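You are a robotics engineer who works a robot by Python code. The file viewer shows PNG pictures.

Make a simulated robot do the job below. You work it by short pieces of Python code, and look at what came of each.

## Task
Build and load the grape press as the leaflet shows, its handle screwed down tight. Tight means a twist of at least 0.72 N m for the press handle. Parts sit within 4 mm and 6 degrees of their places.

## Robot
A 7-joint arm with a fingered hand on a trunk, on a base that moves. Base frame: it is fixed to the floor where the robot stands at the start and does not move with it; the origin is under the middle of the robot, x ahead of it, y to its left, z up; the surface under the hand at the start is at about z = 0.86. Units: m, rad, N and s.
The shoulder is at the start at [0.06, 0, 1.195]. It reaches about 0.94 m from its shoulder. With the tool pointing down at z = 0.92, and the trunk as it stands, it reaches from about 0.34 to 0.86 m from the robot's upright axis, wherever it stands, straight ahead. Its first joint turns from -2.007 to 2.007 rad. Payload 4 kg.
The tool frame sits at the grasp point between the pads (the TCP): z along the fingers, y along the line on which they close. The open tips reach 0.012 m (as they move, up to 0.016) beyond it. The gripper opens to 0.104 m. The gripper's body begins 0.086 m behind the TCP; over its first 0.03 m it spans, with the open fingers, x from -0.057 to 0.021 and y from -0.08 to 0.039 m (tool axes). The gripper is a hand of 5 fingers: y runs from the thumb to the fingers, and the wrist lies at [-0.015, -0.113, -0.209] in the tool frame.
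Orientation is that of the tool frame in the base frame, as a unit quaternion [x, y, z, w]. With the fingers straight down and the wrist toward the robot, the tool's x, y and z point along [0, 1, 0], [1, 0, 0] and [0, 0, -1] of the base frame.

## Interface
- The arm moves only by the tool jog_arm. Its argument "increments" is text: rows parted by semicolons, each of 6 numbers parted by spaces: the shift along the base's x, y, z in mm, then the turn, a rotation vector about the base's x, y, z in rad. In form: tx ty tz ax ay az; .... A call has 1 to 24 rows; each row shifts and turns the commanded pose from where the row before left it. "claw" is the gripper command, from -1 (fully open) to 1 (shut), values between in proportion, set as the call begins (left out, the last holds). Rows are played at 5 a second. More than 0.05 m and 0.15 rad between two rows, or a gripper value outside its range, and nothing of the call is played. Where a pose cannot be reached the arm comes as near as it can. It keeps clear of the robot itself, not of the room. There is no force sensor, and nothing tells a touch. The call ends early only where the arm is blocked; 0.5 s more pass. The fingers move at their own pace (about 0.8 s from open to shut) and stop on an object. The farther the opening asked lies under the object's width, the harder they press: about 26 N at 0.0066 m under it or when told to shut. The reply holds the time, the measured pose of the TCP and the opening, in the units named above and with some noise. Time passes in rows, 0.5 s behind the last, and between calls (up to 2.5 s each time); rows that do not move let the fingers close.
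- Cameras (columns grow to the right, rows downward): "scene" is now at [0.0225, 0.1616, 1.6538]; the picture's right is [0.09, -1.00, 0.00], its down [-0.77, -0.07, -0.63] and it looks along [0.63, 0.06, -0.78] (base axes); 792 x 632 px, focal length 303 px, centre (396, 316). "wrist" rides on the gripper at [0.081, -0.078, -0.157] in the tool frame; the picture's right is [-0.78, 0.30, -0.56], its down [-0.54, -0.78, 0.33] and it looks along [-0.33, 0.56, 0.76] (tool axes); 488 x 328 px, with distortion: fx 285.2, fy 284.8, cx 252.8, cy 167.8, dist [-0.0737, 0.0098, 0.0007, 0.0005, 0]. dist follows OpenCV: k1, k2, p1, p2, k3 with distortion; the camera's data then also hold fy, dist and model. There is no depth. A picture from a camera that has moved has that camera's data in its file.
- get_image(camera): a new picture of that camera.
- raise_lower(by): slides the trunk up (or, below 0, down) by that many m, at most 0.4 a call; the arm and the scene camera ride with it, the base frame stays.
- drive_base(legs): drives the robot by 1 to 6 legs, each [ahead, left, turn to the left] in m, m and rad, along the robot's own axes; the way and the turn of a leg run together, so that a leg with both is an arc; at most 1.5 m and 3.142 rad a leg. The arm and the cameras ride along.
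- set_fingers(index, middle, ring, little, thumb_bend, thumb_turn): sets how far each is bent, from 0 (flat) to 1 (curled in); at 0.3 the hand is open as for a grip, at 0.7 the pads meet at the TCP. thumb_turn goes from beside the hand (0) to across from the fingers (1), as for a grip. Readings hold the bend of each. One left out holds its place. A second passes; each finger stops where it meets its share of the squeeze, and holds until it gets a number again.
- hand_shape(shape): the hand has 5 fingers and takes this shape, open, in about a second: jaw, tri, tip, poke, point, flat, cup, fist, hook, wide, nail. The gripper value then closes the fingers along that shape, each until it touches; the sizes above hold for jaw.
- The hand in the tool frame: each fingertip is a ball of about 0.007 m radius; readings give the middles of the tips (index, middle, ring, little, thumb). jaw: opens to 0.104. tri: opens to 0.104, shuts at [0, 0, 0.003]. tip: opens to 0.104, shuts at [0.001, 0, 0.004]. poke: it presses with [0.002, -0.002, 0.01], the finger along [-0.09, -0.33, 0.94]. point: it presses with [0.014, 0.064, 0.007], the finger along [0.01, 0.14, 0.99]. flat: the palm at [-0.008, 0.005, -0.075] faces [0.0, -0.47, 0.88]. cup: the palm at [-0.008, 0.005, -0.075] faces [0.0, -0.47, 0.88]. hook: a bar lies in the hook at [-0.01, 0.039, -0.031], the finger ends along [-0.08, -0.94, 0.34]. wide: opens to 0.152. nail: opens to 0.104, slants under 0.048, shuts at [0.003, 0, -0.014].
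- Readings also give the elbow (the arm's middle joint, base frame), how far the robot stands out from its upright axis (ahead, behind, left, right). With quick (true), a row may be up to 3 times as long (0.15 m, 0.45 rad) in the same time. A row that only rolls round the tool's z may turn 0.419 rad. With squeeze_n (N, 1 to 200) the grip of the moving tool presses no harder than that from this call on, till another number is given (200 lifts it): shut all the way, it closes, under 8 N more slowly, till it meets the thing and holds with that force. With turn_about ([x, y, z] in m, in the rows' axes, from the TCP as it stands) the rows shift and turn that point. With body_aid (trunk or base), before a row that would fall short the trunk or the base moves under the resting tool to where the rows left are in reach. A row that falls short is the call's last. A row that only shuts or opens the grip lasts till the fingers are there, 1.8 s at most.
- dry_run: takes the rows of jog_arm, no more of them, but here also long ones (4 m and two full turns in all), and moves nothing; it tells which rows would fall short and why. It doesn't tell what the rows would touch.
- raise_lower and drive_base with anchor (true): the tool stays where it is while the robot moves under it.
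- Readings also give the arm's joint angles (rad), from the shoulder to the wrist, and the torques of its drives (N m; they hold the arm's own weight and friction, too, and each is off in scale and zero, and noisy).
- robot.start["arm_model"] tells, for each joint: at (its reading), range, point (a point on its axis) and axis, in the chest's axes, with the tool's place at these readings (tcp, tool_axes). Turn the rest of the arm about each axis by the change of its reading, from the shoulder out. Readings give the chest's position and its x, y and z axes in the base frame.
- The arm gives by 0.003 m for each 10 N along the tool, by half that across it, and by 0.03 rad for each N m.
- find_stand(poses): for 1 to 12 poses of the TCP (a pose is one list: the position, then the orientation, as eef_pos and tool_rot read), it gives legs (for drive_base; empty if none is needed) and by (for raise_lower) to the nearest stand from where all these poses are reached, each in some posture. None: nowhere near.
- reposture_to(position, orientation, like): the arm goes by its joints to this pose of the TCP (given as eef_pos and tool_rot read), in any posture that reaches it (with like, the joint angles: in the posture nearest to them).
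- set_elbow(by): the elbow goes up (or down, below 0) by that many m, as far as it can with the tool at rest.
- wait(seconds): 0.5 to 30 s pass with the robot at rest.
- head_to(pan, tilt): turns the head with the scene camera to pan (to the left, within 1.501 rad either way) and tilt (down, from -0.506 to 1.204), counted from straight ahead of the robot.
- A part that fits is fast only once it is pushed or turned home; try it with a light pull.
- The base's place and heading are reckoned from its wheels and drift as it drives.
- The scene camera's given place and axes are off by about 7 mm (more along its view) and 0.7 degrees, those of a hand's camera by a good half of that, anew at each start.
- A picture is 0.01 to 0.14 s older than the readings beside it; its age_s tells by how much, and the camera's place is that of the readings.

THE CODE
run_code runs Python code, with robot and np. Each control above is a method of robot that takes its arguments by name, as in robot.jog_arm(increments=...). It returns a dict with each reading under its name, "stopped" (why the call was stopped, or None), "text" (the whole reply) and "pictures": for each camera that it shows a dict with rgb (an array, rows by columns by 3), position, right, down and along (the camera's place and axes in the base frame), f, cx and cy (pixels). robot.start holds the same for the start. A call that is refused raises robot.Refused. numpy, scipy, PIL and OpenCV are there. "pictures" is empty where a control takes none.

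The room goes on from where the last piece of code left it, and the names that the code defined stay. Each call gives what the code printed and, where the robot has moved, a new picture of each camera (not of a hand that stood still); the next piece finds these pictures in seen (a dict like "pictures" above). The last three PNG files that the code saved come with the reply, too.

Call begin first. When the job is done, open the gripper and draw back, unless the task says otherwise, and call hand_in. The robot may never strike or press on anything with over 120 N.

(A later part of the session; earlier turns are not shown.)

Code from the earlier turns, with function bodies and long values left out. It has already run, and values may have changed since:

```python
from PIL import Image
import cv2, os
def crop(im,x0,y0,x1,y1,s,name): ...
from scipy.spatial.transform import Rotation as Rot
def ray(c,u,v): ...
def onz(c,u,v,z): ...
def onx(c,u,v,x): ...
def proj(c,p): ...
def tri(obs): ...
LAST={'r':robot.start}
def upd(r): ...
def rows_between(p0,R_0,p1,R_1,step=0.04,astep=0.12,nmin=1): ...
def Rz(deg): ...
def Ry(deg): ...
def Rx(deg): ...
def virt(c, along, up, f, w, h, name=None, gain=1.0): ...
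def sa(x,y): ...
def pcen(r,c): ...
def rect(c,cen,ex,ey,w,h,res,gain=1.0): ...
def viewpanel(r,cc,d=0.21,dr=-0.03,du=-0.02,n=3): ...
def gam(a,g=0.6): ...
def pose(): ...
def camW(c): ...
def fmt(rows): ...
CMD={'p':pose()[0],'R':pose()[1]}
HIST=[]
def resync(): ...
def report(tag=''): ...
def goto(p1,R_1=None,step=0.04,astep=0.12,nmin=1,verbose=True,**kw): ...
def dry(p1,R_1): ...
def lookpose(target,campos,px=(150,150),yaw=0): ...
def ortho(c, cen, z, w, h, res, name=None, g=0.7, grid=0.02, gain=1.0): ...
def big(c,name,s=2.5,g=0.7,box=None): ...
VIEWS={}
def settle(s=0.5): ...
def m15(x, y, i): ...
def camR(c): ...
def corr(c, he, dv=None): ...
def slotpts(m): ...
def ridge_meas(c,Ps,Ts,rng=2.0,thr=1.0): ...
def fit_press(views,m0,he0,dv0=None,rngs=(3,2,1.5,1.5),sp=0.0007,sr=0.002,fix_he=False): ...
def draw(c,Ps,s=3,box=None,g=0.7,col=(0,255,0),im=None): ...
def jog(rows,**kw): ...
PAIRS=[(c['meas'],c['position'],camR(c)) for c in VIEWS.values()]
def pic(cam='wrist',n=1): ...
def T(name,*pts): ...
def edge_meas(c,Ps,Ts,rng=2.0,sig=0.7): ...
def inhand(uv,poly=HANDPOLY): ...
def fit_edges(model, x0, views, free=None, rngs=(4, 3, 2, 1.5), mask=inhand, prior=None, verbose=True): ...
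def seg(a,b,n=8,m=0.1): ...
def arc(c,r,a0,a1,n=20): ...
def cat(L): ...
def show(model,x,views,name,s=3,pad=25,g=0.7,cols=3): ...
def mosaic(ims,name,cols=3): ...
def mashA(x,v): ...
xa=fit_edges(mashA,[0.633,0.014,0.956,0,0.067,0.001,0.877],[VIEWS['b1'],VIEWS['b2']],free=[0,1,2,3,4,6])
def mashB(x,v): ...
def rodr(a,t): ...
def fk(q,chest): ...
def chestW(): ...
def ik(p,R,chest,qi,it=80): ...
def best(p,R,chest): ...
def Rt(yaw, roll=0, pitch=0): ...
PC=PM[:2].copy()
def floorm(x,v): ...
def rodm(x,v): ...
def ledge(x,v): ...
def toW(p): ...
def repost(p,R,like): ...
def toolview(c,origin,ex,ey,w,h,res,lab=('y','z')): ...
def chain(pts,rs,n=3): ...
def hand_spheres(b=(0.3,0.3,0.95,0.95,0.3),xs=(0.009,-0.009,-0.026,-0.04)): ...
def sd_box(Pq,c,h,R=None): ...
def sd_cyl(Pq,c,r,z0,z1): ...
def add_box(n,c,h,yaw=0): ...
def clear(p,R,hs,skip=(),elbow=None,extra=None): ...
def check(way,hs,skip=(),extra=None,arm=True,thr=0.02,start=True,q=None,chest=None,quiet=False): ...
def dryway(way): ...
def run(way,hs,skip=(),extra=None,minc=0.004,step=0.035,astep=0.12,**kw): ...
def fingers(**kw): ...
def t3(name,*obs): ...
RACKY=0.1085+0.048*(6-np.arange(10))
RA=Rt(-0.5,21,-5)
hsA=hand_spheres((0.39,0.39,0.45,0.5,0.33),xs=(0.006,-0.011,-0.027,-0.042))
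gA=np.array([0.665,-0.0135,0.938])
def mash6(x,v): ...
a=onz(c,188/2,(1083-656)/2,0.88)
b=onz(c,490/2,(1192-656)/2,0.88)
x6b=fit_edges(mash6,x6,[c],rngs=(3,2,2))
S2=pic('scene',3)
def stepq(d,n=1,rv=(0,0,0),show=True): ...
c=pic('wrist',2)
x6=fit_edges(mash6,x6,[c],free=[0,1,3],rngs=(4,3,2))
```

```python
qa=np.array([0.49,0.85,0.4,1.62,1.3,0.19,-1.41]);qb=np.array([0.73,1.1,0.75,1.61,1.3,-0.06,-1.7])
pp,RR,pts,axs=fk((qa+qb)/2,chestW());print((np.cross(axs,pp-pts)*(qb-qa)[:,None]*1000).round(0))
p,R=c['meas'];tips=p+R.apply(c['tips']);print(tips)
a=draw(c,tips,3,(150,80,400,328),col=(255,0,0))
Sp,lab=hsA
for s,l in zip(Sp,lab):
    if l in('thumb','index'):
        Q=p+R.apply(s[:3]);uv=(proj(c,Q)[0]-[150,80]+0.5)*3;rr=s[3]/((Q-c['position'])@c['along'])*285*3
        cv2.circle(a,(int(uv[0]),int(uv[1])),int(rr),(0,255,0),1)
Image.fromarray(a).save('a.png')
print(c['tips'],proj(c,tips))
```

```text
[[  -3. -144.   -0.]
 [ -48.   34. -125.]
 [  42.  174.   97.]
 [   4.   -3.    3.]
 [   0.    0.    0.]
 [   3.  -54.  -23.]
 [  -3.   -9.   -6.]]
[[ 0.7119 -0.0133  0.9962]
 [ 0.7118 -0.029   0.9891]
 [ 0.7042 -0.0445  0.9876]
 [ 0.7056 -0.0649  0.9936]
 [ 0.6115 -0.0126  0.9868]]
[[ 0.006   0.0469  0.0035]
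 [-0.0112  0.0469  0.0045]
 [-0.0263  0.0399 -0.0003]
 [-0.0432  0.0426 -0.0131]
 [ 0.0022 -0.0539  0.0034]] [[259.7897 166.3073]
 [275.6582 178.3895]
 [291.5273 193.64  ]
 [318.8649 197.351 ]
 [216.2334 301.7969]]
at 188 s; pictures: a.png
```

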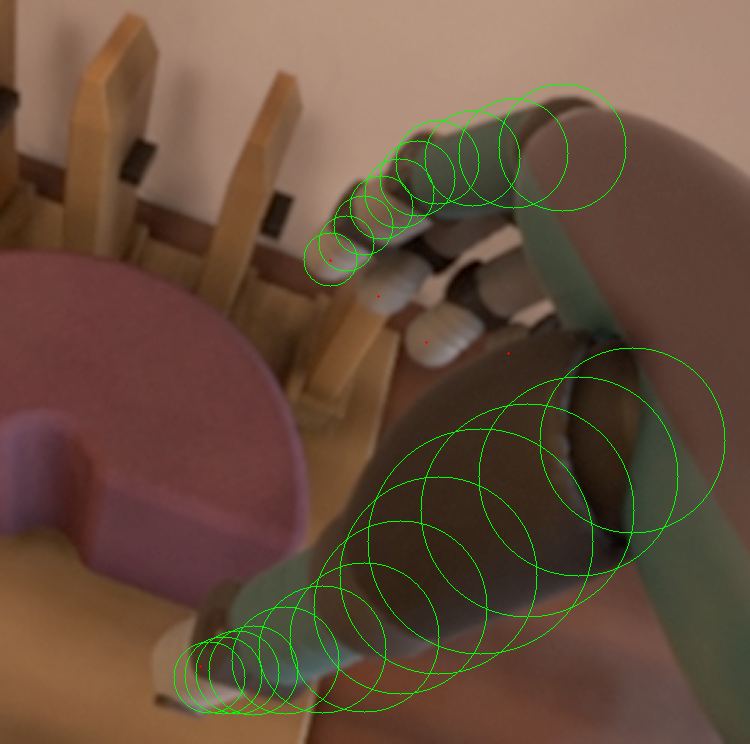

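```python
def simway(way,q,ch):
    out=[];q=np.array(q,float)
    for k,((pa,Ra),(pb,Rb)) in enumerate(zip(way[:-1],way[1:])):
        pa=np.array(pa,float);pb=np.array(pb,float)
        rv=(Rb*Ra.inv()).as_rotvec();n=int(max(1,np.ceil(np.linalg.norm(pb-pa)/0.012),np.ceil(np.linalg.norm(rv)/0.07)))
        amp=0;mg=9;em=0;q6=9
        if k==0: q=ik(pa,Ra,ch,q,it=14)[0]
        for s in np.linspace(0,1,n+1)[1:]:
            qn,e,m_=ik(pa+(pb-pa)*s,Rot.from_rotvec(rv*s)*Ra,ch,q,it=10)
            pp,RR,pts,axs=fk(qn,ch);cn=np.linalg.norm(np.cross(axs,pp-pts)*(qn-q)[:,None],axis=1)
            amp=max(amp,cn.max()/((np.linalg.norm(pb-pa)+0.24*np.linalg.norm(rv))/n+1e-9));q=qn;mg=min(mg,m_);em=max(em,e);q6=min(q6,q[5])
        out.append(f'[{k}] amp {amp:.1f} mg {mg:.2f} q6min {q6:.2f} e {em:.3f} q {np.round(q,2)}')
    return out,q
gA=np.array([0.6503+0.0328,0.035-0.0245,0.938]);pA=np.r_[PC+[0.002+0.0328,-0.0245],0.974]
hsA=hand_spheres((0.41,0.41,0.45,0.45,0.35),xs=(0.006,-0.011,-0.027,-0.042))
for pitch in(-5,-15,-20):
    RA=Rt(-1,21,pitch)
    way=[(gA+[-0.01,0,0.1],RA),(gA,RA),(gA+[-0.01,0,0.01],RA),(gA+[-0.08,0.03,0.1],RA),([pA[0],0.0,1.19],RA),([pA[0]+0.004,pA[1],1.19],RA),(pA+[0.004,0,0.04],RA),(pA,RA)]
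    print('pitch',pitch);check(way,hsA,start=False,arm=False)
    for dz in(0,-0.25):
        ch=chestW()+[0,0,dz];q=ik(way[0][0],RA,ch,[0,0.5,-0.3,1.5,0.6,0.6,-0.5])[0]
        print(' trunk',dz);print('\n'.join('    '+s for s in simway(way,q,ch)[0]))
```

```text
pitch -5
clearance: {'rack8': (-9, 'index', 0), 'rack9': (-6, 'ring', 0), 'rod': (9, 'thumb', 5), 'ledge': (14, 'middle', 5)} 
 trunk 0
    [0] amp 2.5 mg 1.04 q6min -0.04 e 0.000 q [ 0.61  1.09  0.67  1.55  1.09 -0.04 -1.39]
    [1] amp 1.9 mg 1.06 q6min -0.05 e 0.000 q [ 0.64  1.06  0.7   1.59  1.08 -0.05 -1.38]
    [2] amp 1.7 mg 0.77 q6min -0.09 e 0.000 q [ 0.71  0.72  0.77  1.88  1.19 -0.05 -1.31]
    [3] amp 3.4 mg 0.43 q6min 0.01 e 0.000 q [ 0.49  0.12  0.26  1.97  0.87  0.52 -0.74]
    [4] amp 1.5 mg 0.44 q6min 0.54 e 0.000 q [ 0.88  0.56  0.05  1.37  0.85  1.06 -1.06]
    [5] amp 1.1 mg 0.88 q6min 0.79 e 0.000 q [ 0.94  0.83  0.13  1.5   1.01  0.79 -1.43]
    [6] amp 1.1 mg 0.99 q6min 0.75 e 0.000 q [ 0.97  0.91  0.16  1.5   1.04  0.75 -1.53]
 trunk -0.25
    [0] amp 0.9 mg 0.74 q6min 0.61 e 0.000 q [ 0.04  0.51 -0.17  1.45  0.84  0.61 -0.56]
    [1] amp 1.6 mg 0.79 q6min 0.61 e 0.000 q [ 0.03  0.48 -0.17  1.48  0.83  0.62 -0.55]
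    [2] amp 1.5 mg 0.52 q6min 0.63 e 0.000 q [-0.11  0.2  -0.25  1.58  0.62  0.72 -0.3 ]
    [3] amp 0.9 mg 0.32 q6min 0.74 e 0.000 q [-0.07  0.01 -0.32  1.35  0.48  1.13 -0.15]
    [4] amp 1.9 mg 0.33 q6min 1.15 e 0.000 q [ 0.66  0.59 -0.5   0.62  1.07  1.68 -0.6 ]
    [5] amp 1.8 mg 0.36 q6min 1.32 e 0.000 q [ 0.54  0.54 -0.49  1.24  1.06  1.32 -1.02]
    [6] amp 1.0 mg 0.70 q6min 1.26 e 0.000 q [ 0.55  0.56 -0.48  1.33  1.09  1.26 -1.11]
pitch -15
clearance: {'rack8': (-2, 'index', 0), 'rack9': (3, 'ring', 0), 'rod': (6, 'thumb', 5), 'pan': (15, 'thumb', 6)} 
 trunk 0
    [0] amp 1.6 mg 0.92 q6min -0.37 e 0.000 q [ 0.85  1.35  1.04  1.66  0.53 -0.37 -1.2 ]
    [1] amp 1.9 mg 0.95 q6min -0.39 e 0.000 q [ 0.88  1.32  1.05  1.71  0.54 -0.39 -1.2 ]
    [2] amp 1.7 mg 0.65 q6min -0.46 e 0.000 q [ 0.98  1.04  1.18  2.    0.7  -0.46 -1.13]
    [3] amp 2.4 mg 0.51 q6min -0.44 e 0.000 q [ 1.43  0.19  1.28  2.11  1.14  0.24 -1.07]
    [4] amp 1.6 mg 0.49 q6min 0.26 e 0.000 q [ 1.42  0.63  0.77  1.52  0.62  0.75 -1.04]
    [5] amp 1.0 mg 0.52 q6min 0.45 e 0.000 q [ 1.43  1.    0.8   1.61  0.63  0.45 -1.38]
    [6] amp 1.1 mg 0.51 q6min 0.40 e 0.000 q [ 1.44  1.1   0.8   1.61  0.62  0.4  -1.45]
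 trunk -0.25
    [0] amp 1.5 mg 0.65 q6min 0.35 e 0.000 q [ 0.15  0.45  0.01  1.61  1.12  0.35 -0.89]
    [1] amp 1.7 mg 0.73 q6min 0.36 e 0.000 q [ 0.14  0.41 -0.01  1.64  1.1   0.37 -0.86]
    [2] amp 1.5 mg 0.44 q6min 0.37 e 0.000 q [-0.05  0.12 -0.15  1.74  0.73  0.46 -0.42]
    [3] amp 1.0 mg 0.21 q6min 0.49 e 0.000 q [-0.01 -0.1  -0.22  1.52  0.48  0.89 -0.17]
    [4] amp 1.7 mg 0.22 q6min 0.90 e 0.000 q [ 0.59  0.46 -0.55  0.91  1.15  1.49 -0.74]
    [5] amp 1.4 mg 0.54 q6min 1.21 e 0.000 q [ 0.54  0.47 -0.5   1.41  1.23  1.21 -1.18]
    [6] amp 0.9 mg 0.79 q6min 1.17 e 0.000 q [ 0.55  0.5  -0.48  1.48  1.28  1.17 -1.28]
pitch -20
clearance: {'rack8': (0, 'index', 0), 'rod': (3, 'thumb', 5), 'rack9': (6, 'ring', 0), 'pan': (11, 'thumb', 6)} 
 trunk 0
    [0] amp 1.4 mg 0.86 q6min -0.47 e 0.000 q [ 0.89  1.41  1.07  1.71  0.3  -0.47 -1.06]
    [1] amp 1.9 mg 0.90 q6min -0.48 e 0.000 q [ 0.91  1.38  1.08  1.75  0.31 -0.48 -1.05]
    [2] amp 1.7 mg 0.60 q6min -0.58 e 0.000 q [ 1.    1.11  1.2   2.05  0.5  -0.58 -1.  ]
    [3] amp 3.0 mg 0.37 q6min -0.56 e 0.000 q [ 1.59  0.44  1.57  2.17  0.92 -0.05 -0.98]
    [4] amp 1.6 mg 0.28 q6min -0.02 e 0.000 q [ 1.57  0.7   0.98  1.59  0.56  0.62 -1.05]
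    [5] amp 0.9 mg 0.38 q6min 0.34 e 0.000 q [ 1.56  1.12  0.97  1.66  0.5   0.34 -1.38]
    [6] amp 1.0 mg 0.39 q6min 0.30 e 0.000 q [ 1.57  1.23  0.96  1.65  0.48  0.3  -1.45]
 trunk -0.25
    [0] amp 2.1 mg 0.62 q6min 0.23 e 0.000 q [ 0.28  0.44  0.18  1.68  1.46  0.23 -1.26]
    [1] amp 1.7 mg 0.71 q6min 0.24 e 0.000 q [ 0.27  0.4   0.17  1.71  1.42  0.25 -1.21]
    [2] amp 1.6 mg 0.41 q6min 0.25 e 0.000 q [ 0.05  0.09 -0.03  1.81  0.86  0.33 -0.56]
    [3] amp 1.1 mg 0.16 q6min 0.36 e 0.000 q [ 0.11 -0.15 -0.1   1.6   0.53  0.77 -0.21]
    [4] amp 1.6 mg 0.17 q6min 0.79 e 0.000 q [ 0.6   0.4  -0.49  1.03  1.16  1.38 -0.81]
    [5] amp 1.4 mg 0.64 q6min 1.15 e 0.000 q [ 0.59  0.44 -0.44  1.48  1.3   1.15 -1.26]
    [6] amp 0.8 mg 0.76 q6min 1.12 e 0.000 q [ 0.6   0.47 -0.42  1.55  1.36  1.12 -1.38]
at 188 s; pictures: none, as the robot has not moved
```

```python
goto(CMD['p']+[-0.03,0.02,0.04],step=0.006)
RT=Rt(-1,0,-5)
run([([0.62,0.05,1.08],RT)],hsA,step=0.015,astep=0.06)
r=upd(robot.raise_lower(by=-0.15,anchor=True));report('trunk');print(r['stopped'],r['trunk travel left (down, up)'])
r=upd(robot.hand_shape(shape='tip'));r=settle(2.5);print(r['gripper_width'],r['bend'],r['fingertips'])
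r=jog([np.zeros(6)],claw=-0.62);r=settle(1.0);print(r['gripper_width'],r['bend'],r['fingertips'])
report()
```

```text
cmd [0.635  0.0025 1.034 ] err mm [-0.3 -1.6 -1.1] deg [-0.   0.1 -0.1] w 0.0862 q [ 0.49  0.69  0.39  1.75  1.26  0.21 -1.3 ]
clearance: {} ik err 0.0000 margin 0.83 minq6 0.14 q [-0.45  0.53 -0.48  1.8   0.81  0.19 -0.6 ]
 cmd [0.62 0.05 1.08] err mm [-0.   0.6 -1.1] deg [-0.   0.1 -0.1] w 0.0862 q [-0.45  0.52 -0.47  1.8   0.82  0.19 -0.61]
trunk cmd [0.62 0.05 1.08] err mm [-0.1  1.7 -0.3] deg [-0.   0.1 -0.1] w 0.0862 q [-0.78  0.39 -0.91  1.61  0.51  0.58 -0.28]
None [-0.625, 0.365]
0.0979 [0.31, 0.93, 0.95, 0.96, 0.3, 0.97] [[-0.0002, 0.0586, 0.0024], [-0.0083, -0.0037, -0.0468], [-0.0256, -0.0062, -0.0549], [-0.0359, -0.0085, -0.0619], [0.0003, -0.0586, 0.0013]]
0.0812 [0.38, 0.93, 0.95, 0.96, 0.38, 0.98] [[-0.0002, 0.0492, 0.0039], [-0.0083, -0.0037, -0.0468], [-0.0256, -0.0062, -0.0549], [-0.0359, -0.0085, -0.0619], [-0.0006, -0.0505, 0.0035]]
 cmd [0.62 0.05 1.08] err mm [-0.4  0.5 -1.5] deg [-0.   0.1 -0.1] w 0.0812 q [-0.78  0.39 -0.91  1.61  0.51  0.58 -0.28]
at 201 s; pictures: scene, wrist
```

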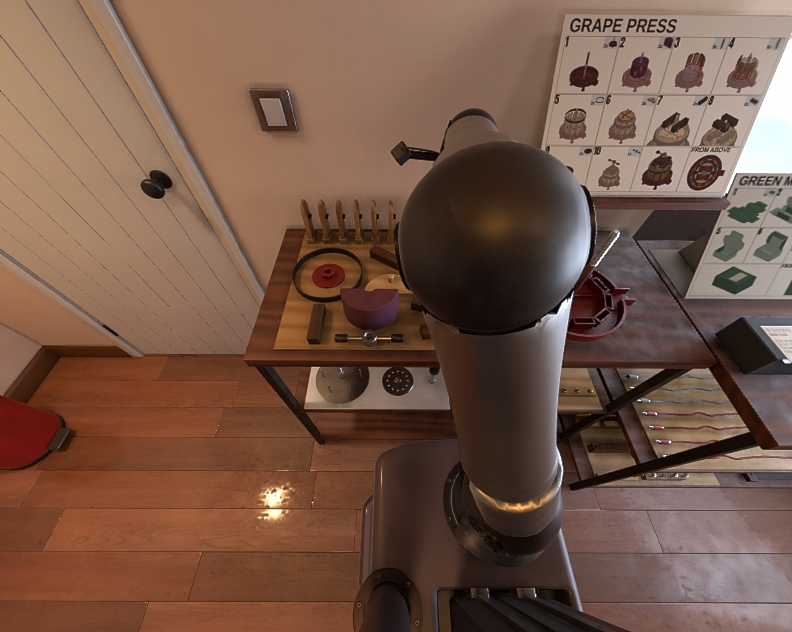

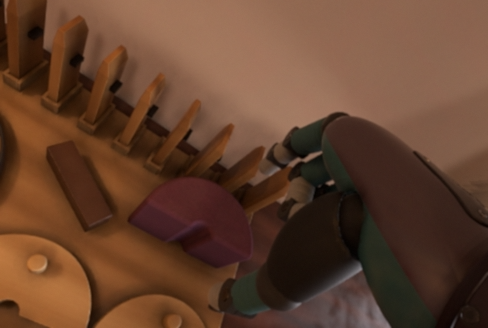

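```python
hsT=hand_spheres((0.38,0.93,0.95,0.96,0.38),xs=(0.0,-0.008,-0.026,-0.036))
g=np.array([0.683,0.0345,0.943])
run([(g+[0,0,0.075],RT)],hsT,step=0.008)
check([(g,RT)],hsT)
ims=[]
for dz in(0.04,0.02,0.0):
    goto(g+[0,0,dz],step=0.003);c=pic('wrist',2)
    x6=fit_edges(mash6,x6,[c],free=[0,1,3],rngs=(4,3,2));ims.append(draw(c,mash6(x6,None)[0],2,(60,60,380,328)))
mosaic(ims,'a.png',2)
```

```text
clearance: {'rack8': (16, 'index', 0), 'rack7': (17, 'index', 0)} ik err 0.0000 margin 0.71 minq6 0.52 q [-0.52  0.6  -0.71  1.47  0.71  0.52 -0.44]
 cmd [0.683  0.0345 1.018 ] err mm [-0.4  0.5 -2.8] deg [-0.   0.1 -0.1] w 0.0812 q [-0.52  0.59 -0.7   1.48  0.7   0.51 -0.44]
clearance: {'rack7': (2, 'index', 0), 'rack8': (8, 'index', 0)} ik err 0.0000 margin 0.91 minq6 0.33 q [-0.41  0.67 -0.53  1.55  0.82  0.33 -0.58]
 cmd [0.683  0.0345 0.983 ] err mm [-1.1 -0.9 -1.9] deg [-0.   0.1 -0.1] w 0.0812 q [-0.48  0.62 -0.65  1.52  0.77  0.44 -0.51]
fit [ 0.6494  0.0358  0.88   -0.0204  0.      0.    ] med px [0.18] [44]
 cmd [0.683  0.0345 0.963 ] err mm [-0.4  1.2 -1.6] deg [-0.1  0.1  0. ] w 0.0812 q [-0.45  0.64 -0.6   1.54  0.8   0.39 -0.54]
fit [ 0.6495  0.0356  0.88   -0.0265  0.      0.    ] med px [0.17] [40]
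 cmd [0.683  0.0345 0.943 ] err mm [-0.3  0.5 -1.6] deg [-0.   0.1 -0.1] w 0.0812 q [-0.42  0.66 -0.54  1.56  0.83  0.34 -0.58]
fit [ 0.6496  0.0358  0.88   -0.0324  0.      0.    ] med px [0.31] [34]
at 211 s; pictures: scene, wrist, a.png
```

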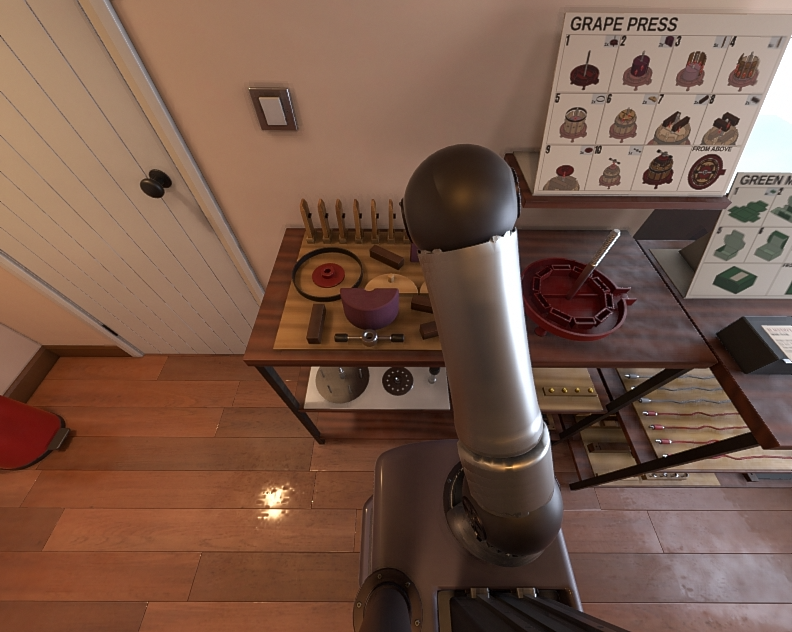

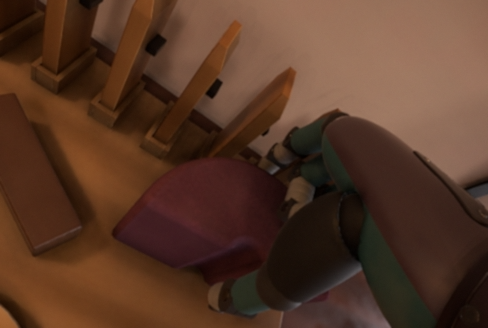

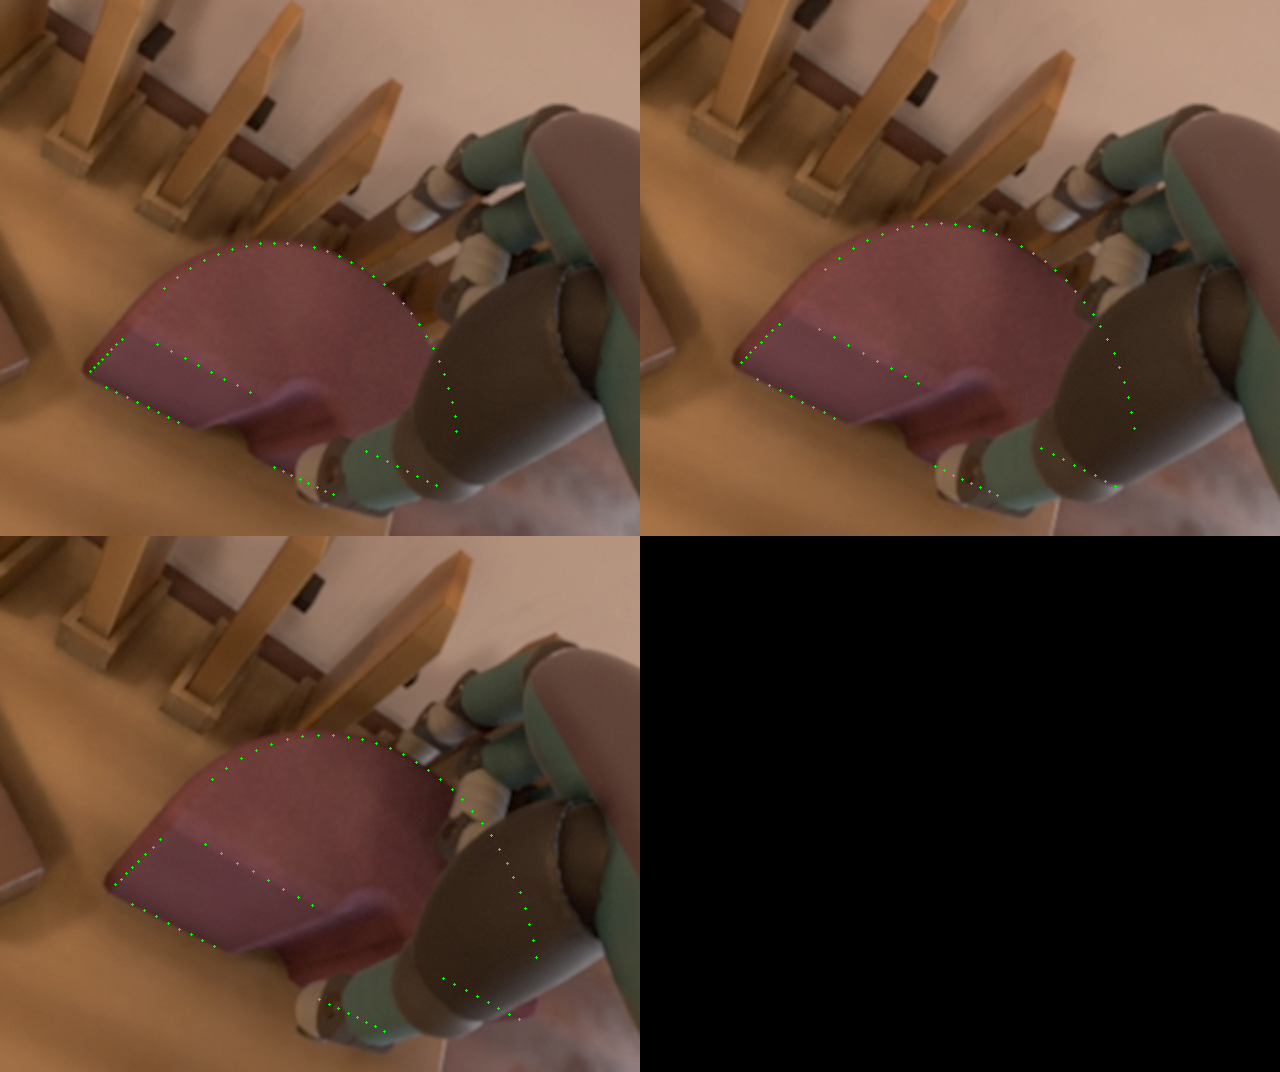

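```python
def torq(n=6):
    return np.mean([upd(robot.wait(seconds=0.5))['joint torques'] for i in range(n)],0)
def grip(cl,sq=None,extra=0):
    kw={} if sq is None else dict(squeeze_n=sq)
    r=jog([np.zeros(6)],claw=cl,**kw)
    if extra: r=settle(extra)
    print('grip w',r['gripper_width'],r['bend'],np.round(np.array(r['fingertips'])*1000,1).tolist());return r
goto(CMD['p']+[0,0,0.002],step=0.003,verbose=False)
t0=torq()
grip(1,20,0.5)
c=pic('wrist',2);x6=fit_edges(mash6,x6,[c],free=[0,1,3],rngs=(4,3,2))
goto(CMD['p']+[0,0,0.008],step=0.002);t1=torq();print(t0,t1,t1-t0)
pp,RR,pts,axs=fk(np.array(LAST['r']['joint angles']),chestW());Jv=np.cross(axs,pp-pts);print('Jz',Jv[:,2])
c=pic('wrist',2);x6b=fit_edges(mash6,x6+[0,0,0.008,0,0,0],[c],rngs=(4,3,2))
Image.fromarray(draw(c,mash6(x6b,None)[0],3,(60,60,380,328))).save('a.png')
```

```text
grip w 0.0508 [0.46, 1.0, 1.0, 1.0, 0.55, 1.0] [[0.6, 37.1, 3.5], [-8.9, -3.0, -58.6], [-24.4, -6.6, -64.4], [-37.3, -6.5, -69.3], [0.2, -28.9, 3.0]]
fit [ 0.6496  0.0357  0.88   -0.019   0.      0.    ] med px [0.7] [35]
 cmd [0.683  0.0345 0.953 ] err mm [-1.4 -0.6 -2.8] deg [-0.   0.1 -0.1] w 0.0492 q [-0.43  0.65 -0.56  1.55  0.81  0.36 -0.56]
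[ -0.42   -12.2233  -2.735   -6.8983   0.2467  -1.02    -0.0933] [ -0.4817 -14.27    -3.6433  -9.2967   0.4617  -1.67    -0.0617] [-0.0617 -2.0467 -0.9083 -2.3983  0.215  -0.65    0.0317]
Jz [-0.0003 -0.5758 -0.1394 -0.4065  0.0377 -0.1052  0.0101]
fit [ 0.6493  0.029   0.8842 -0.063  -0.1168  0.0648] med px [0.28] [31]
at 222 s; pictures: scene, wrist, a.png
```

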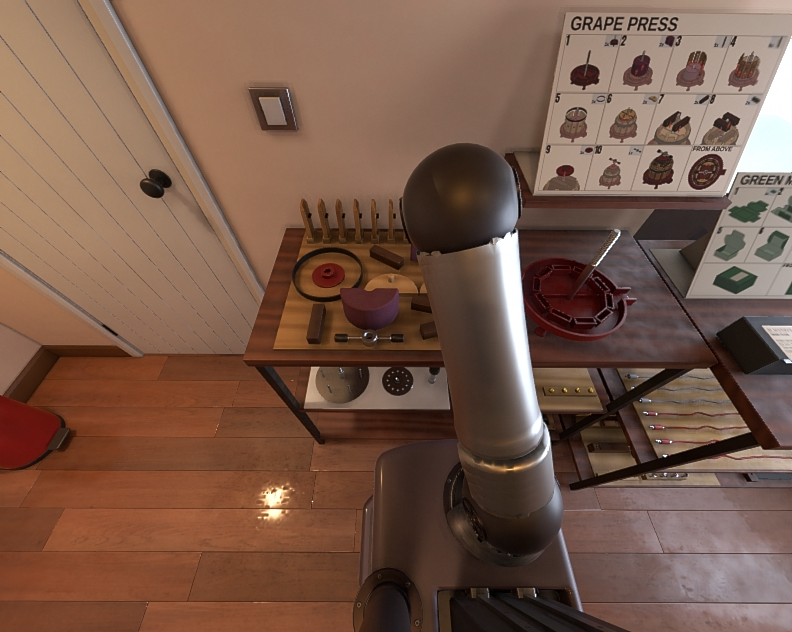

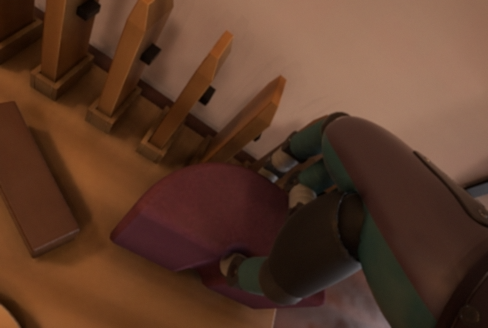

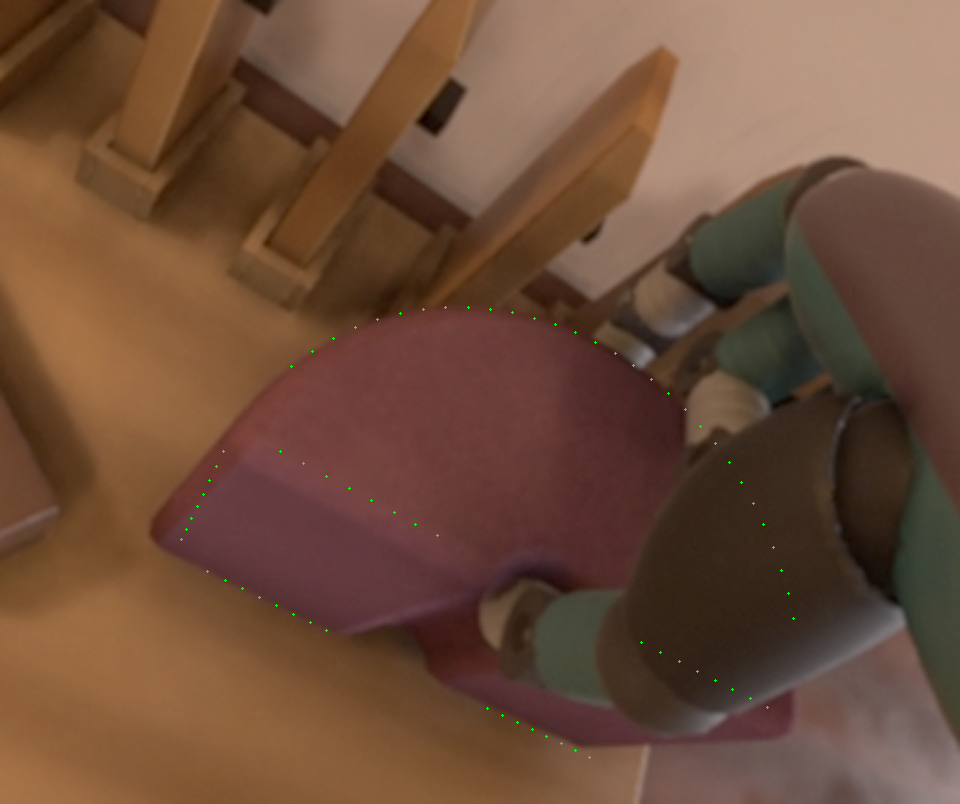

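```python
goto(CMD['p']+[-0.024,0,0.002],step=0.003)
goto(CMD['p']+[0,0,-0.0105],step=0.002);print(torq(3))
grip(-0.62,None,0.5)
goto(CMD['p']+[0,0,0.03],step=0.003)
goto(CMD['p']+[-0.02,-0.03,0.04],step=0.006);settle()
c=pic('wrist',3);x6=fit_edges(mash6,[0.6256,0.035,0.88,-0.02,0,0],[c],free=[0,1,3],rngs=(6,4,3,2))
Image.fromarray(draw(c,mash6(x6,None)[0],3,(20,60,340,328))).save('a.png')
```

```text
cmd [0.659  0.0345 0.955 ] err mm [-1.6  0.9 -2.2] deg [-0.1 -0.  -0.1] w 0.0492 q [-0.45  0.58 -0.56  1.65  0.8   0.32 -0.58]
 cmd [0.659  0.0345 0.9445] err mm [ 0.7  0.4 -1.6] deg [-0.   0.1 -0.1] w 0.0492 q [-0.42  0.6  -0.52  1.65  0.82  0.3  -0.6 ]
[ -0.1733 -11.2067  -2.3967  -5.7367   0.1133  -0.6967  -0.1233]
grip w 0.0844 [0.37, 0.93, 0.95, 0.96, 0.37, 0.98] [[-0.3, 49.4, 4.1], [-8.6, -3.6, -47.3], [-24.8, -6.5, -54.4], [-36.2, -8.5, -61.5], [0.9, -49.5, 3.1]]
 cmd [0.659  0.0345 0.9745] err mm [-0.7  0.1 -3.8] deg [ 0.1  0.1 -0. ] w 0.0848 q [-0.48  0.56 -0.6   1.62  0.75  0.37 -0.53]
 cmd [0.639  0.0045 1.0145] err mm [-0.7 -0.9 -3.4] deg [ 0.1  0.1 -0. ] w 0.0848 q [-0.49  0.47 -0.68  1.65  0.72  0.45 -0.56]
fit [0.6249 0.0348 0.88   0.0024 0.     0.    ] med px [0.26] [65]
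at 235 s; pictures: scene, wrist, a.png
```

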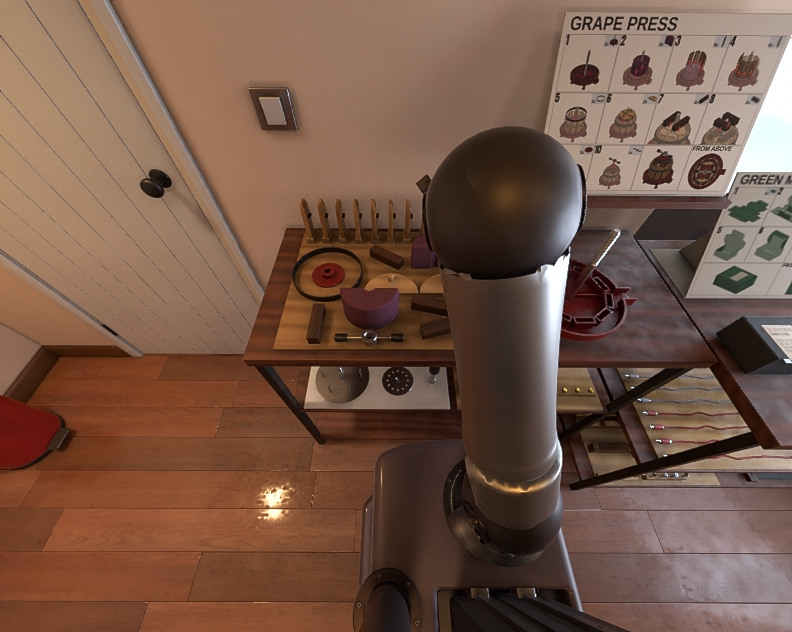

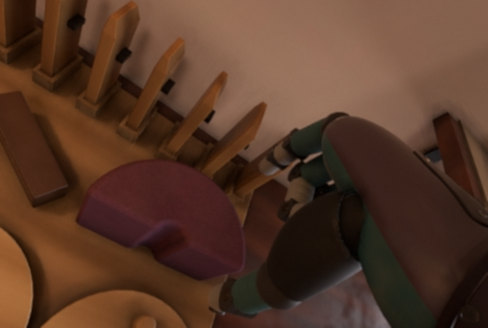

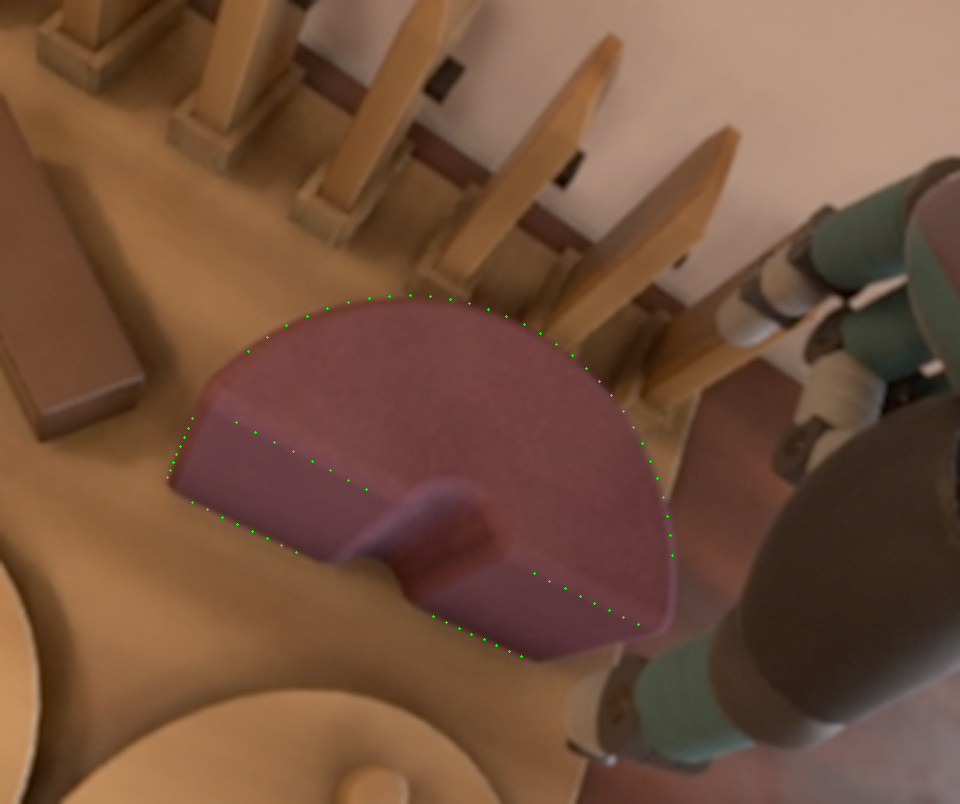

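```python
def hs_tri(b): return hand_spheres((b,b,0.95,0.96,b),xs=(0.009,-0.009,-0.025,-0.036))
cA=x6[:3].copy();cAp=np.r_[PC+[0.002,0],0.915]
for roll in(12,16,20):
    RA=Rt(15,roll,-2)
    thumb=np.r_[cA[:2]+[0.001-0.006,-0.0205],0.956-0.020]
    gA=thumb-RA.apply([0,-0.040,0.003]);pA=gA+cAp-cA
    Sp,lab=hs_tri(0.44);Q=gA+RA.apply(Sp[:,:3])
    print(roll,gA,'fingers',(gA+RA.apply([[0.009,0.04,0.004],[-0.009,0.04,0.004]])-cA).round(4).tolist(),'ring/little above top',(Q[:,2]-Sp[:,3])[(lab=='ring')|(lab=='little')].min()-0.956)
    way=[(gA+[0,0,0.06],RA),(gA,RA),(gA+[0,0,0.02],RA),(gA+[-0.06,0.0,0.1],RA),([pA[0],0.0,1.19],RA),([pA[0]+0.004,pA[1],1.19],RA),(pA+[0.004,0,0.04],RA),(pA,RA)]
    check(way,hs_tri(0.44),start=False,arm=False);check(way[:2],hs_tri(0.35),start=False,arm=False);check([(pA,RA),(pA+[0,0,0.04],RA),(pA+[0,-0.04,0.08],RA),(pA+[-0.03,-0.06,0.18],RA)],hs_tri(0.38),start=False,arm=False)
RA=Rt(15,16,-2);gA=thumb-RA.apply([0,-0.040,0.003]);pA=gA+cAp-cA
way=[(CMD['p'],CMD['R']),(gA+[0,0,0.06],RA),(gA,RA),(gA+[0,0,0.02],RA),(gA+[-0.06,0.0,0.1],RA),([pA[0],0.0,1.19],RA),([pA[0]+0.004,pA[1],1.19],RA),(pA+[0.004,0,0.04],RA),(pA,RA)]
print('\n'.join(simway(way,LAST['r']['joint angles'],chestW())[0]))
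```

```text
12 [0.6587 0.0237 0.9403] fingers [[0.0701, 0.0083, 0.0596], [0.0746, -0.0087, 0.0559]] ring/little above top 0.0036819906932182844
clearance: {'rod': (4, 'thumb', 6), 'ledge': (10, 'middle', 5), 'rack8': (12, 'middle', 0), 'rack7': (20, 'index', 0)} 
clearance: {'rack8': (7, 'middle', 0), 'rack7': (15, 'index', 0)} 
clearance: {'rod': (5, 'thumb', 0), 'ledge': (10, 'middle', 1)} 
16 [0.6588 0.0234 0.9402] fingers [[0.0701, 0.0081, 0.0602], [0.0746, -0.0086, 0.0552]] ring/little above top 0.0012906358358422132
clearance: {'rod': (5, 'thumb', 5), 'ledge': (9, 'middle', 5), 'rack8': (11, 'middle', 0)} 
clearance: {'rack8': (6, 'middle', 0), 'rack7': (15, 'index', 0)} 
clearance: {'ledge': (10, 'middle', 1), 'rod': (10, 'thumb', 0)} 
20 [0.6588 0.0231 0.9401] fingers [[0.0702, 0.0078, 0.0608], [0.0746, -0.0086, 0.0546]] ring/little above top -0.0012507279042622832
clearance: {'rod': (5, 'thumb', 5), 'ledge': (9, 'middle', 5), 'rack8': (10, 'middle', 0)} 
clearance: {'rack8': (5, 'middle', 0), 'ledge': (12, 'wrist', 0), 'rack7': (16, 'index', 0)} 
clearance: {'ledge': (9, 'middle', 1), 'rod': (10, 'thumb', 0)} 
[0] amp 2.5 mg 0.78 q6min 0.51 e 0.000 q [-0.1   0.59 -0.38  1.44  1.02  0.82 -0.93]
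[1] amp 0.9 mg 0.92 q6min 0.73 e 0.000 q [-0.06  0.67 -0.32  1.5   1.13  0.73 -1.09]
[2] amp 0.9 mg 0.96 q6min 0.75 e 0.000 q [-0.08  0.64 -0.34  1.48  1.09  0.76 -1.03]
[3] amp 1.5 mg 0.70 q6min 0.77 e 0.000 q [-0.15  0.39 -0.42  1.62  0.94  0.84 -0.91]
[4] amp 1.1 mg 0.42 q6min 0.85 e 0.000 q [-0.19  0.11 -0.51  1.5   0.67  1.13 -0.63]
[5] amp 1.6 mg 0.32 q6min 1.15 e 0.000 q [ 0.52  0.63 -0.6   0.86  1.08  1.69 -1.03]
[6] amp 1.1 mg 0.34 q6min 1.39 e 0.000 q [ 0.46  0.71 -0.57  1.27  1.12  1.39 -1.39]
[7] amp 0.7 mg 0.64 q6min 1.33 e 0.000 q [ 0.47  0.74 -0.56  1.33  1.15  1.33 -1.47]
at 235 s; pictures: none, as the robot has not moved
```

```python
RA=Rt(15,14,-2);thumb[2]=0.938;gA=thumb-RA.apply([0,-0.040,0.003])
r=upd(robot.hand_shape(shape='tri'));r=settle(2.0);grip(-0.72,None,0.5)
run([(gA+[0,0,0.06],RA)],hs_tri(0.36),step=0.008,astep=0.04)
run([(gA+[0,0,0.025],RA)],hs_tri(0.36),step=0.004)
p,R=pose();off=p-CMD['p']
run([(gA+[0,0,0.002],RA)],hs_tri(0.36),step=0.003)
c=pic('wrist',2);x6=fit_edges(mash6,x6,[c],free=[0,1,3],rngs=(3,2));c0=c
grip(1,200,0.5)
c=pic('wrist',2);x6=fit_edges(mash6,x6,[c],free=[0,1,3],rngs=(3,2));c1_=c;x60=x6.copy()
goto(CMD['p']+[0,0,0.016],step=0.002);settle(1.0)
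c=pic('wrist',3);x6b=fit_edges(mash6,x6+[0,0,0.015,0,0,0],[c],rngs=(4,3,2))
mosaic([draw(c0,mash6(x60,None)[0],2,(20,60,340,328)),draw(c1_,mash6(x60,None)[0],2,(20,60,340,328)),draw(c,mash6(x6b,None)[0],2,(20,60,340,328))],'a.png',2)
```

```text
grip w 0.0891 [0.36, 0.36, 0.95, 0.96, 0.35, 0.98] [[8.8, 51.1, 3.4], [-9.4, 51.4, 4.4], [-24.8, -6.5, -54.4], [-36.2, -8.5, -61.5], [-0.6, -53.6, 3.5]]
clearance: {'rack8': (16, 'middle', 0)} ik err 0.0000 margin 0.78 minq6 0.46 q [-0.13  0.58 -0.4   1.45  0.99  0.8  -0.92]
 cmd [0.6587 0.0236 1.0023] err mm [-1.6 -1.3 -3.7] deg [-0.2 -0.2  0. ] w 0.0891 q [-0.12  0.58 -0.39  1.45  1.    0.79 -0.94]
clearance: {'rack8': (7, 'middle', 0), 'rack7': (16, 'index', 0)} ik err 0.0000 margin 0.89 minq6 0.74 q [-0.09  0.62 -0.35  1.49  1.05  0.74 -1.01]
 cmd [0.6587 0.0236 0.9673] err mm [ 0.  -1.  -3.7] deg [-0.2 -0.   0.1] w 0.0891 q [-0.09  0.62 -0.34  1.49  1.05  0.73 -1.02]
clearance: {'rack8': (7, 'middle', 0), 'rack7': (16, 'index', 0)} ik err 0.0000 margin 0.93 minq6 0.70 q [-0.07  0.65 -0.31  1.51  1.09  0.7  -1.07]
 cmd [0.6587 0.0236 0.9443] err mm [ 0.7 -0.4 -3.9] deg [-0.2 -0.   0.1] w 0.0891 q [-0.08  0.66 -0.33  1.51  1.11  0.7  -1.09]
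fit [0.6241 0.0344 0.88   0.0011 0.     0.    ] med px [0.26] [38]
grip w 0.0558 [0.44, 0.48, 1.0, 1.0, 0.52, 1.0] [[8.3, 40.5, 4.1], [-9.1, 36.2, 4.1], [-25.7, -5.7, -64.4], [-35.6, -5.9, -69.5], [0.8, -37.5, 3.8]]
fit [0.6247 0.0347 0.88   0.0192 0.     0.    ] med px [0.39] [40]
 cmd [0.6587 0.0236 0.9603] err mm [ 0.2 -0.2 -3.8] deg [-0.3 -0.  -0.1] w 0.0553 q [-0.1   0.63 -0.35  1.5   1.07  0.73 -1.04]
fit [ 0.6278  0.0304  0.8952  0.0129 -0.1242 -0.0186] med px [0.14] [41]
at 253 s; pictures: scene, wrist, a.png
```

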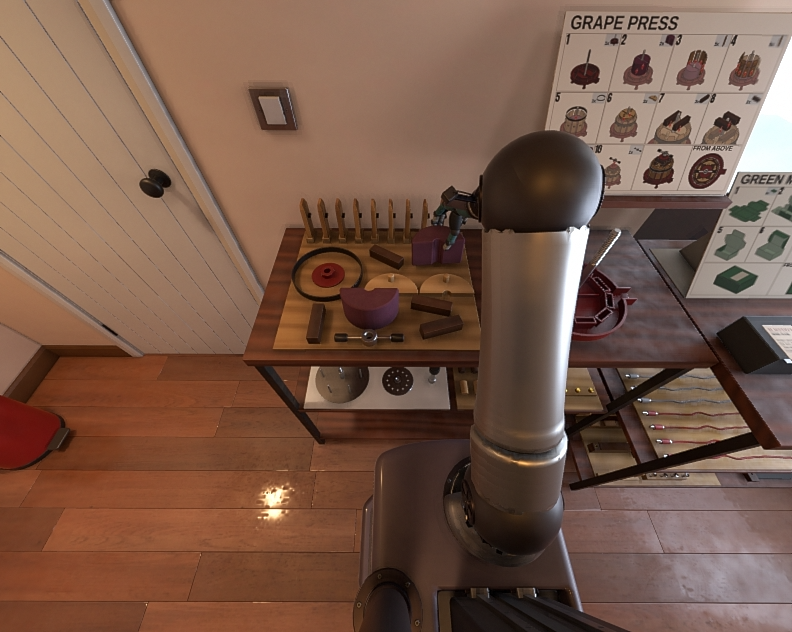

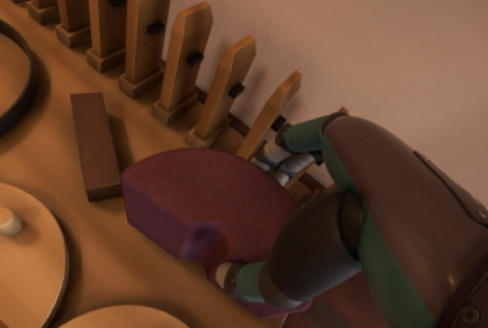

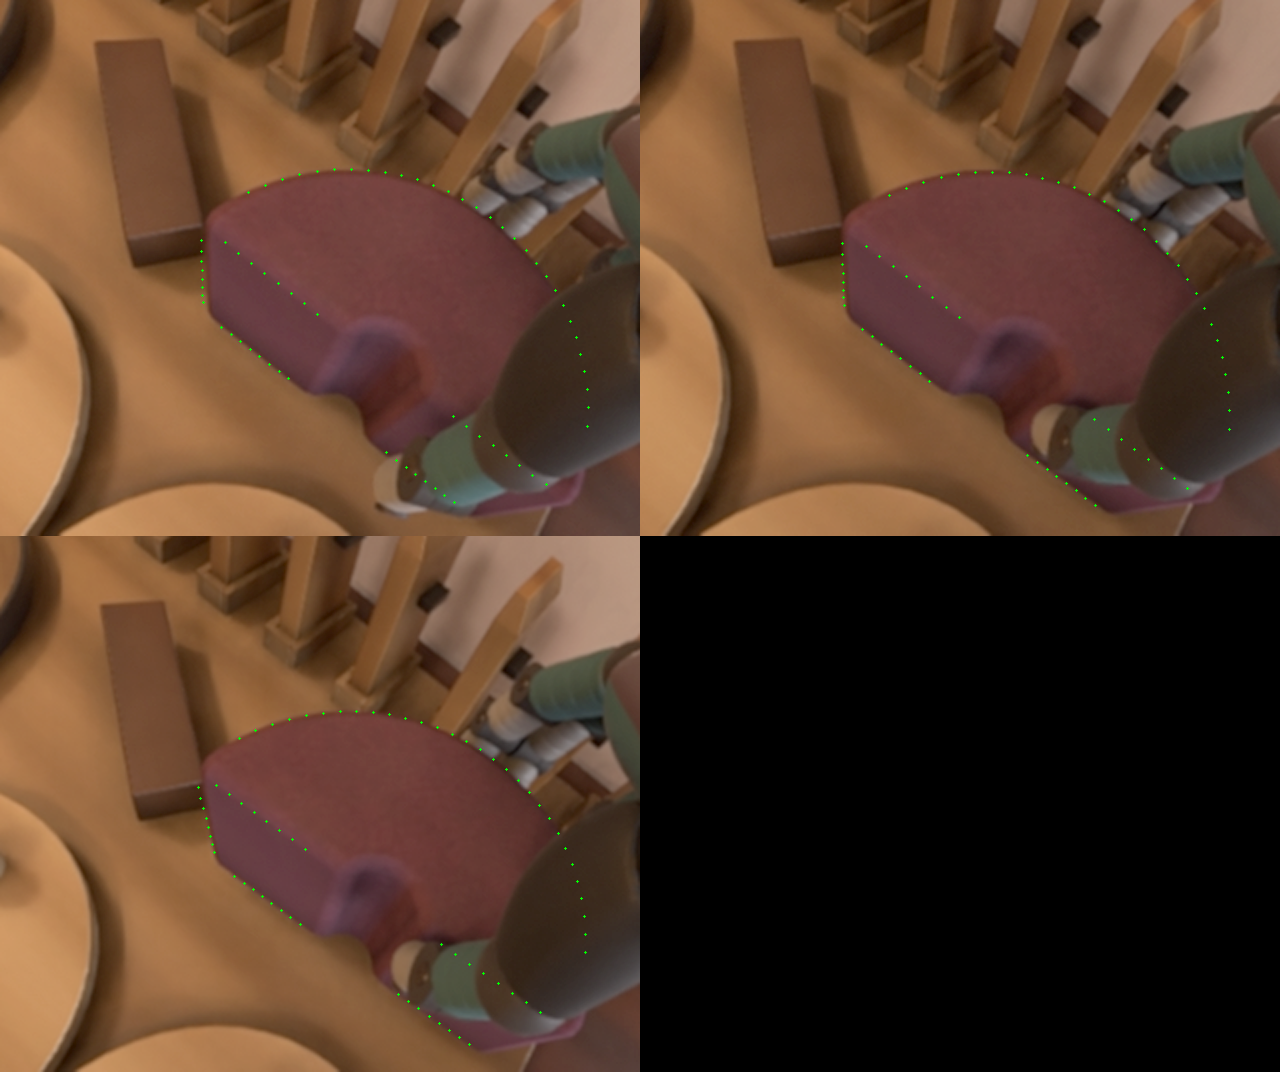

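```python
def recenter(n=4):
    h=np.mean(HIST[-n:],0);CMD['p']=CMD['p']+h[:3];CMD['R']=Rot.from_rotvec(h[3:])*CMD['R']
    for i in range(1,n+1): HIST[-i]=HIST[-i]-h
    print('recentred by',h[:3]*1000,np.degrees(h[3:]))
recenter(4)
def x2T(x): return np.array(x[:3]),Rot.from_rotvec([x[4],x[5],0])*Rot.from_rotvec([0,0,x[3]])
def T2x(p,R):
    z=R.apply([0,0,1]);ax=np.cross([0,0,1],z);s=np.linalg.norm(ax);rv=ax/max(s,1e-12)*np.arctan2(s,z[2])
    return np.r_[p,(Rot.from_rotvec(rv).inv()*R).as_rotvec()[2],rv[:2]]
# tool pose from the camera's pose (mean of all pairs)
def he_nom():
    ps=np.array([m[1].inv().apply(cp-m[0]) for m,cp,cR in PAIRS]);Rs=Rot.concatenate([m[1].inv()*cR for m,cp,cR in PAIRS])
    return ps.mean(0),Rs.mean(),ps.std(0)
CP0,CR0,sd=he_nom();print(CP0,sd,len(PAIRS))
def toolpose(c):
    R=camR(c['raw'])*CR0.inv();return c['raw']['position']-R.apply(CP0),R
def inhand_T(c,x):
    p,R=toolpose(c);po,Ro=x2T(x);return R.inv().apply(po-p),R.inv()*Ro
def obj_now(c,G):
    p,R=toolpose(c);return T2x(p+R.apply(G[0]),R*G[1])
def tool_for(G,po,Ro):
    R=Ro*G[1].inv();return np.array(po)-R.apply(G[0]),R
G=inhand_T(c,x6b)
p,R=tool_for(G,[0.622,0.033,0.90],Rz(0));goto(p,R,step=0.003,astep=0.02)
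for i in range(3):
    settle(2.0);c=pic('wrist',3);x6b=fit_edges(mash6,obj_now(c,G),[c],rngs=(4,3,2));G=inhand_T(c,x6b)
print(LAST['r']['bend'],LAST['r']['fingertips'])
Image.fromarray(draw(c,mash6(x6b,None)[0],3,(20,60,340,328))).save('a.png')
```

```text
recentred by [ 0.3675 -0.6137 -3.8636] [-0.2504  0.0035  0.0134]
[ 0.0814 -0.0777 -0.1577] [0.001  0.0007 0.0007] 30
 cmd [0.6554 0.018  0.9606] err mm [-0.3  0.8 -0.3] deg [ 0.1  0.2 -0. ] w 0.0553 q [-0.01  0.64 -0.3   1.49  1.15  0.81 -1.06]
fit [ 0.6221  0.0331  0.9005 -0.006  -0.0265 -0.0029] med px [0.22] [42]
fit [ 0.622   0.0333  0.9004 -0.0072 -0.0203 -0.0039] med px [0.27] [43]
fit [ 0.6212  0.0344  0.9015 -0.0289 -0.0214  0.0113] med px [0.17] [41]
[0.44, 0.48, 1.0, 1.0, 0.55, 0.99] [[0.0083, 0.0405, 0.0041], [-0.0091, 0.0369, 0.0043], [-0.0266, -0.0046, -0.0657], [-0.0375, -0.005, -0.0706], [0.0006, -0.0375, 0.0034]]
at 260 s; pictures: scene, wrist, a.png
```

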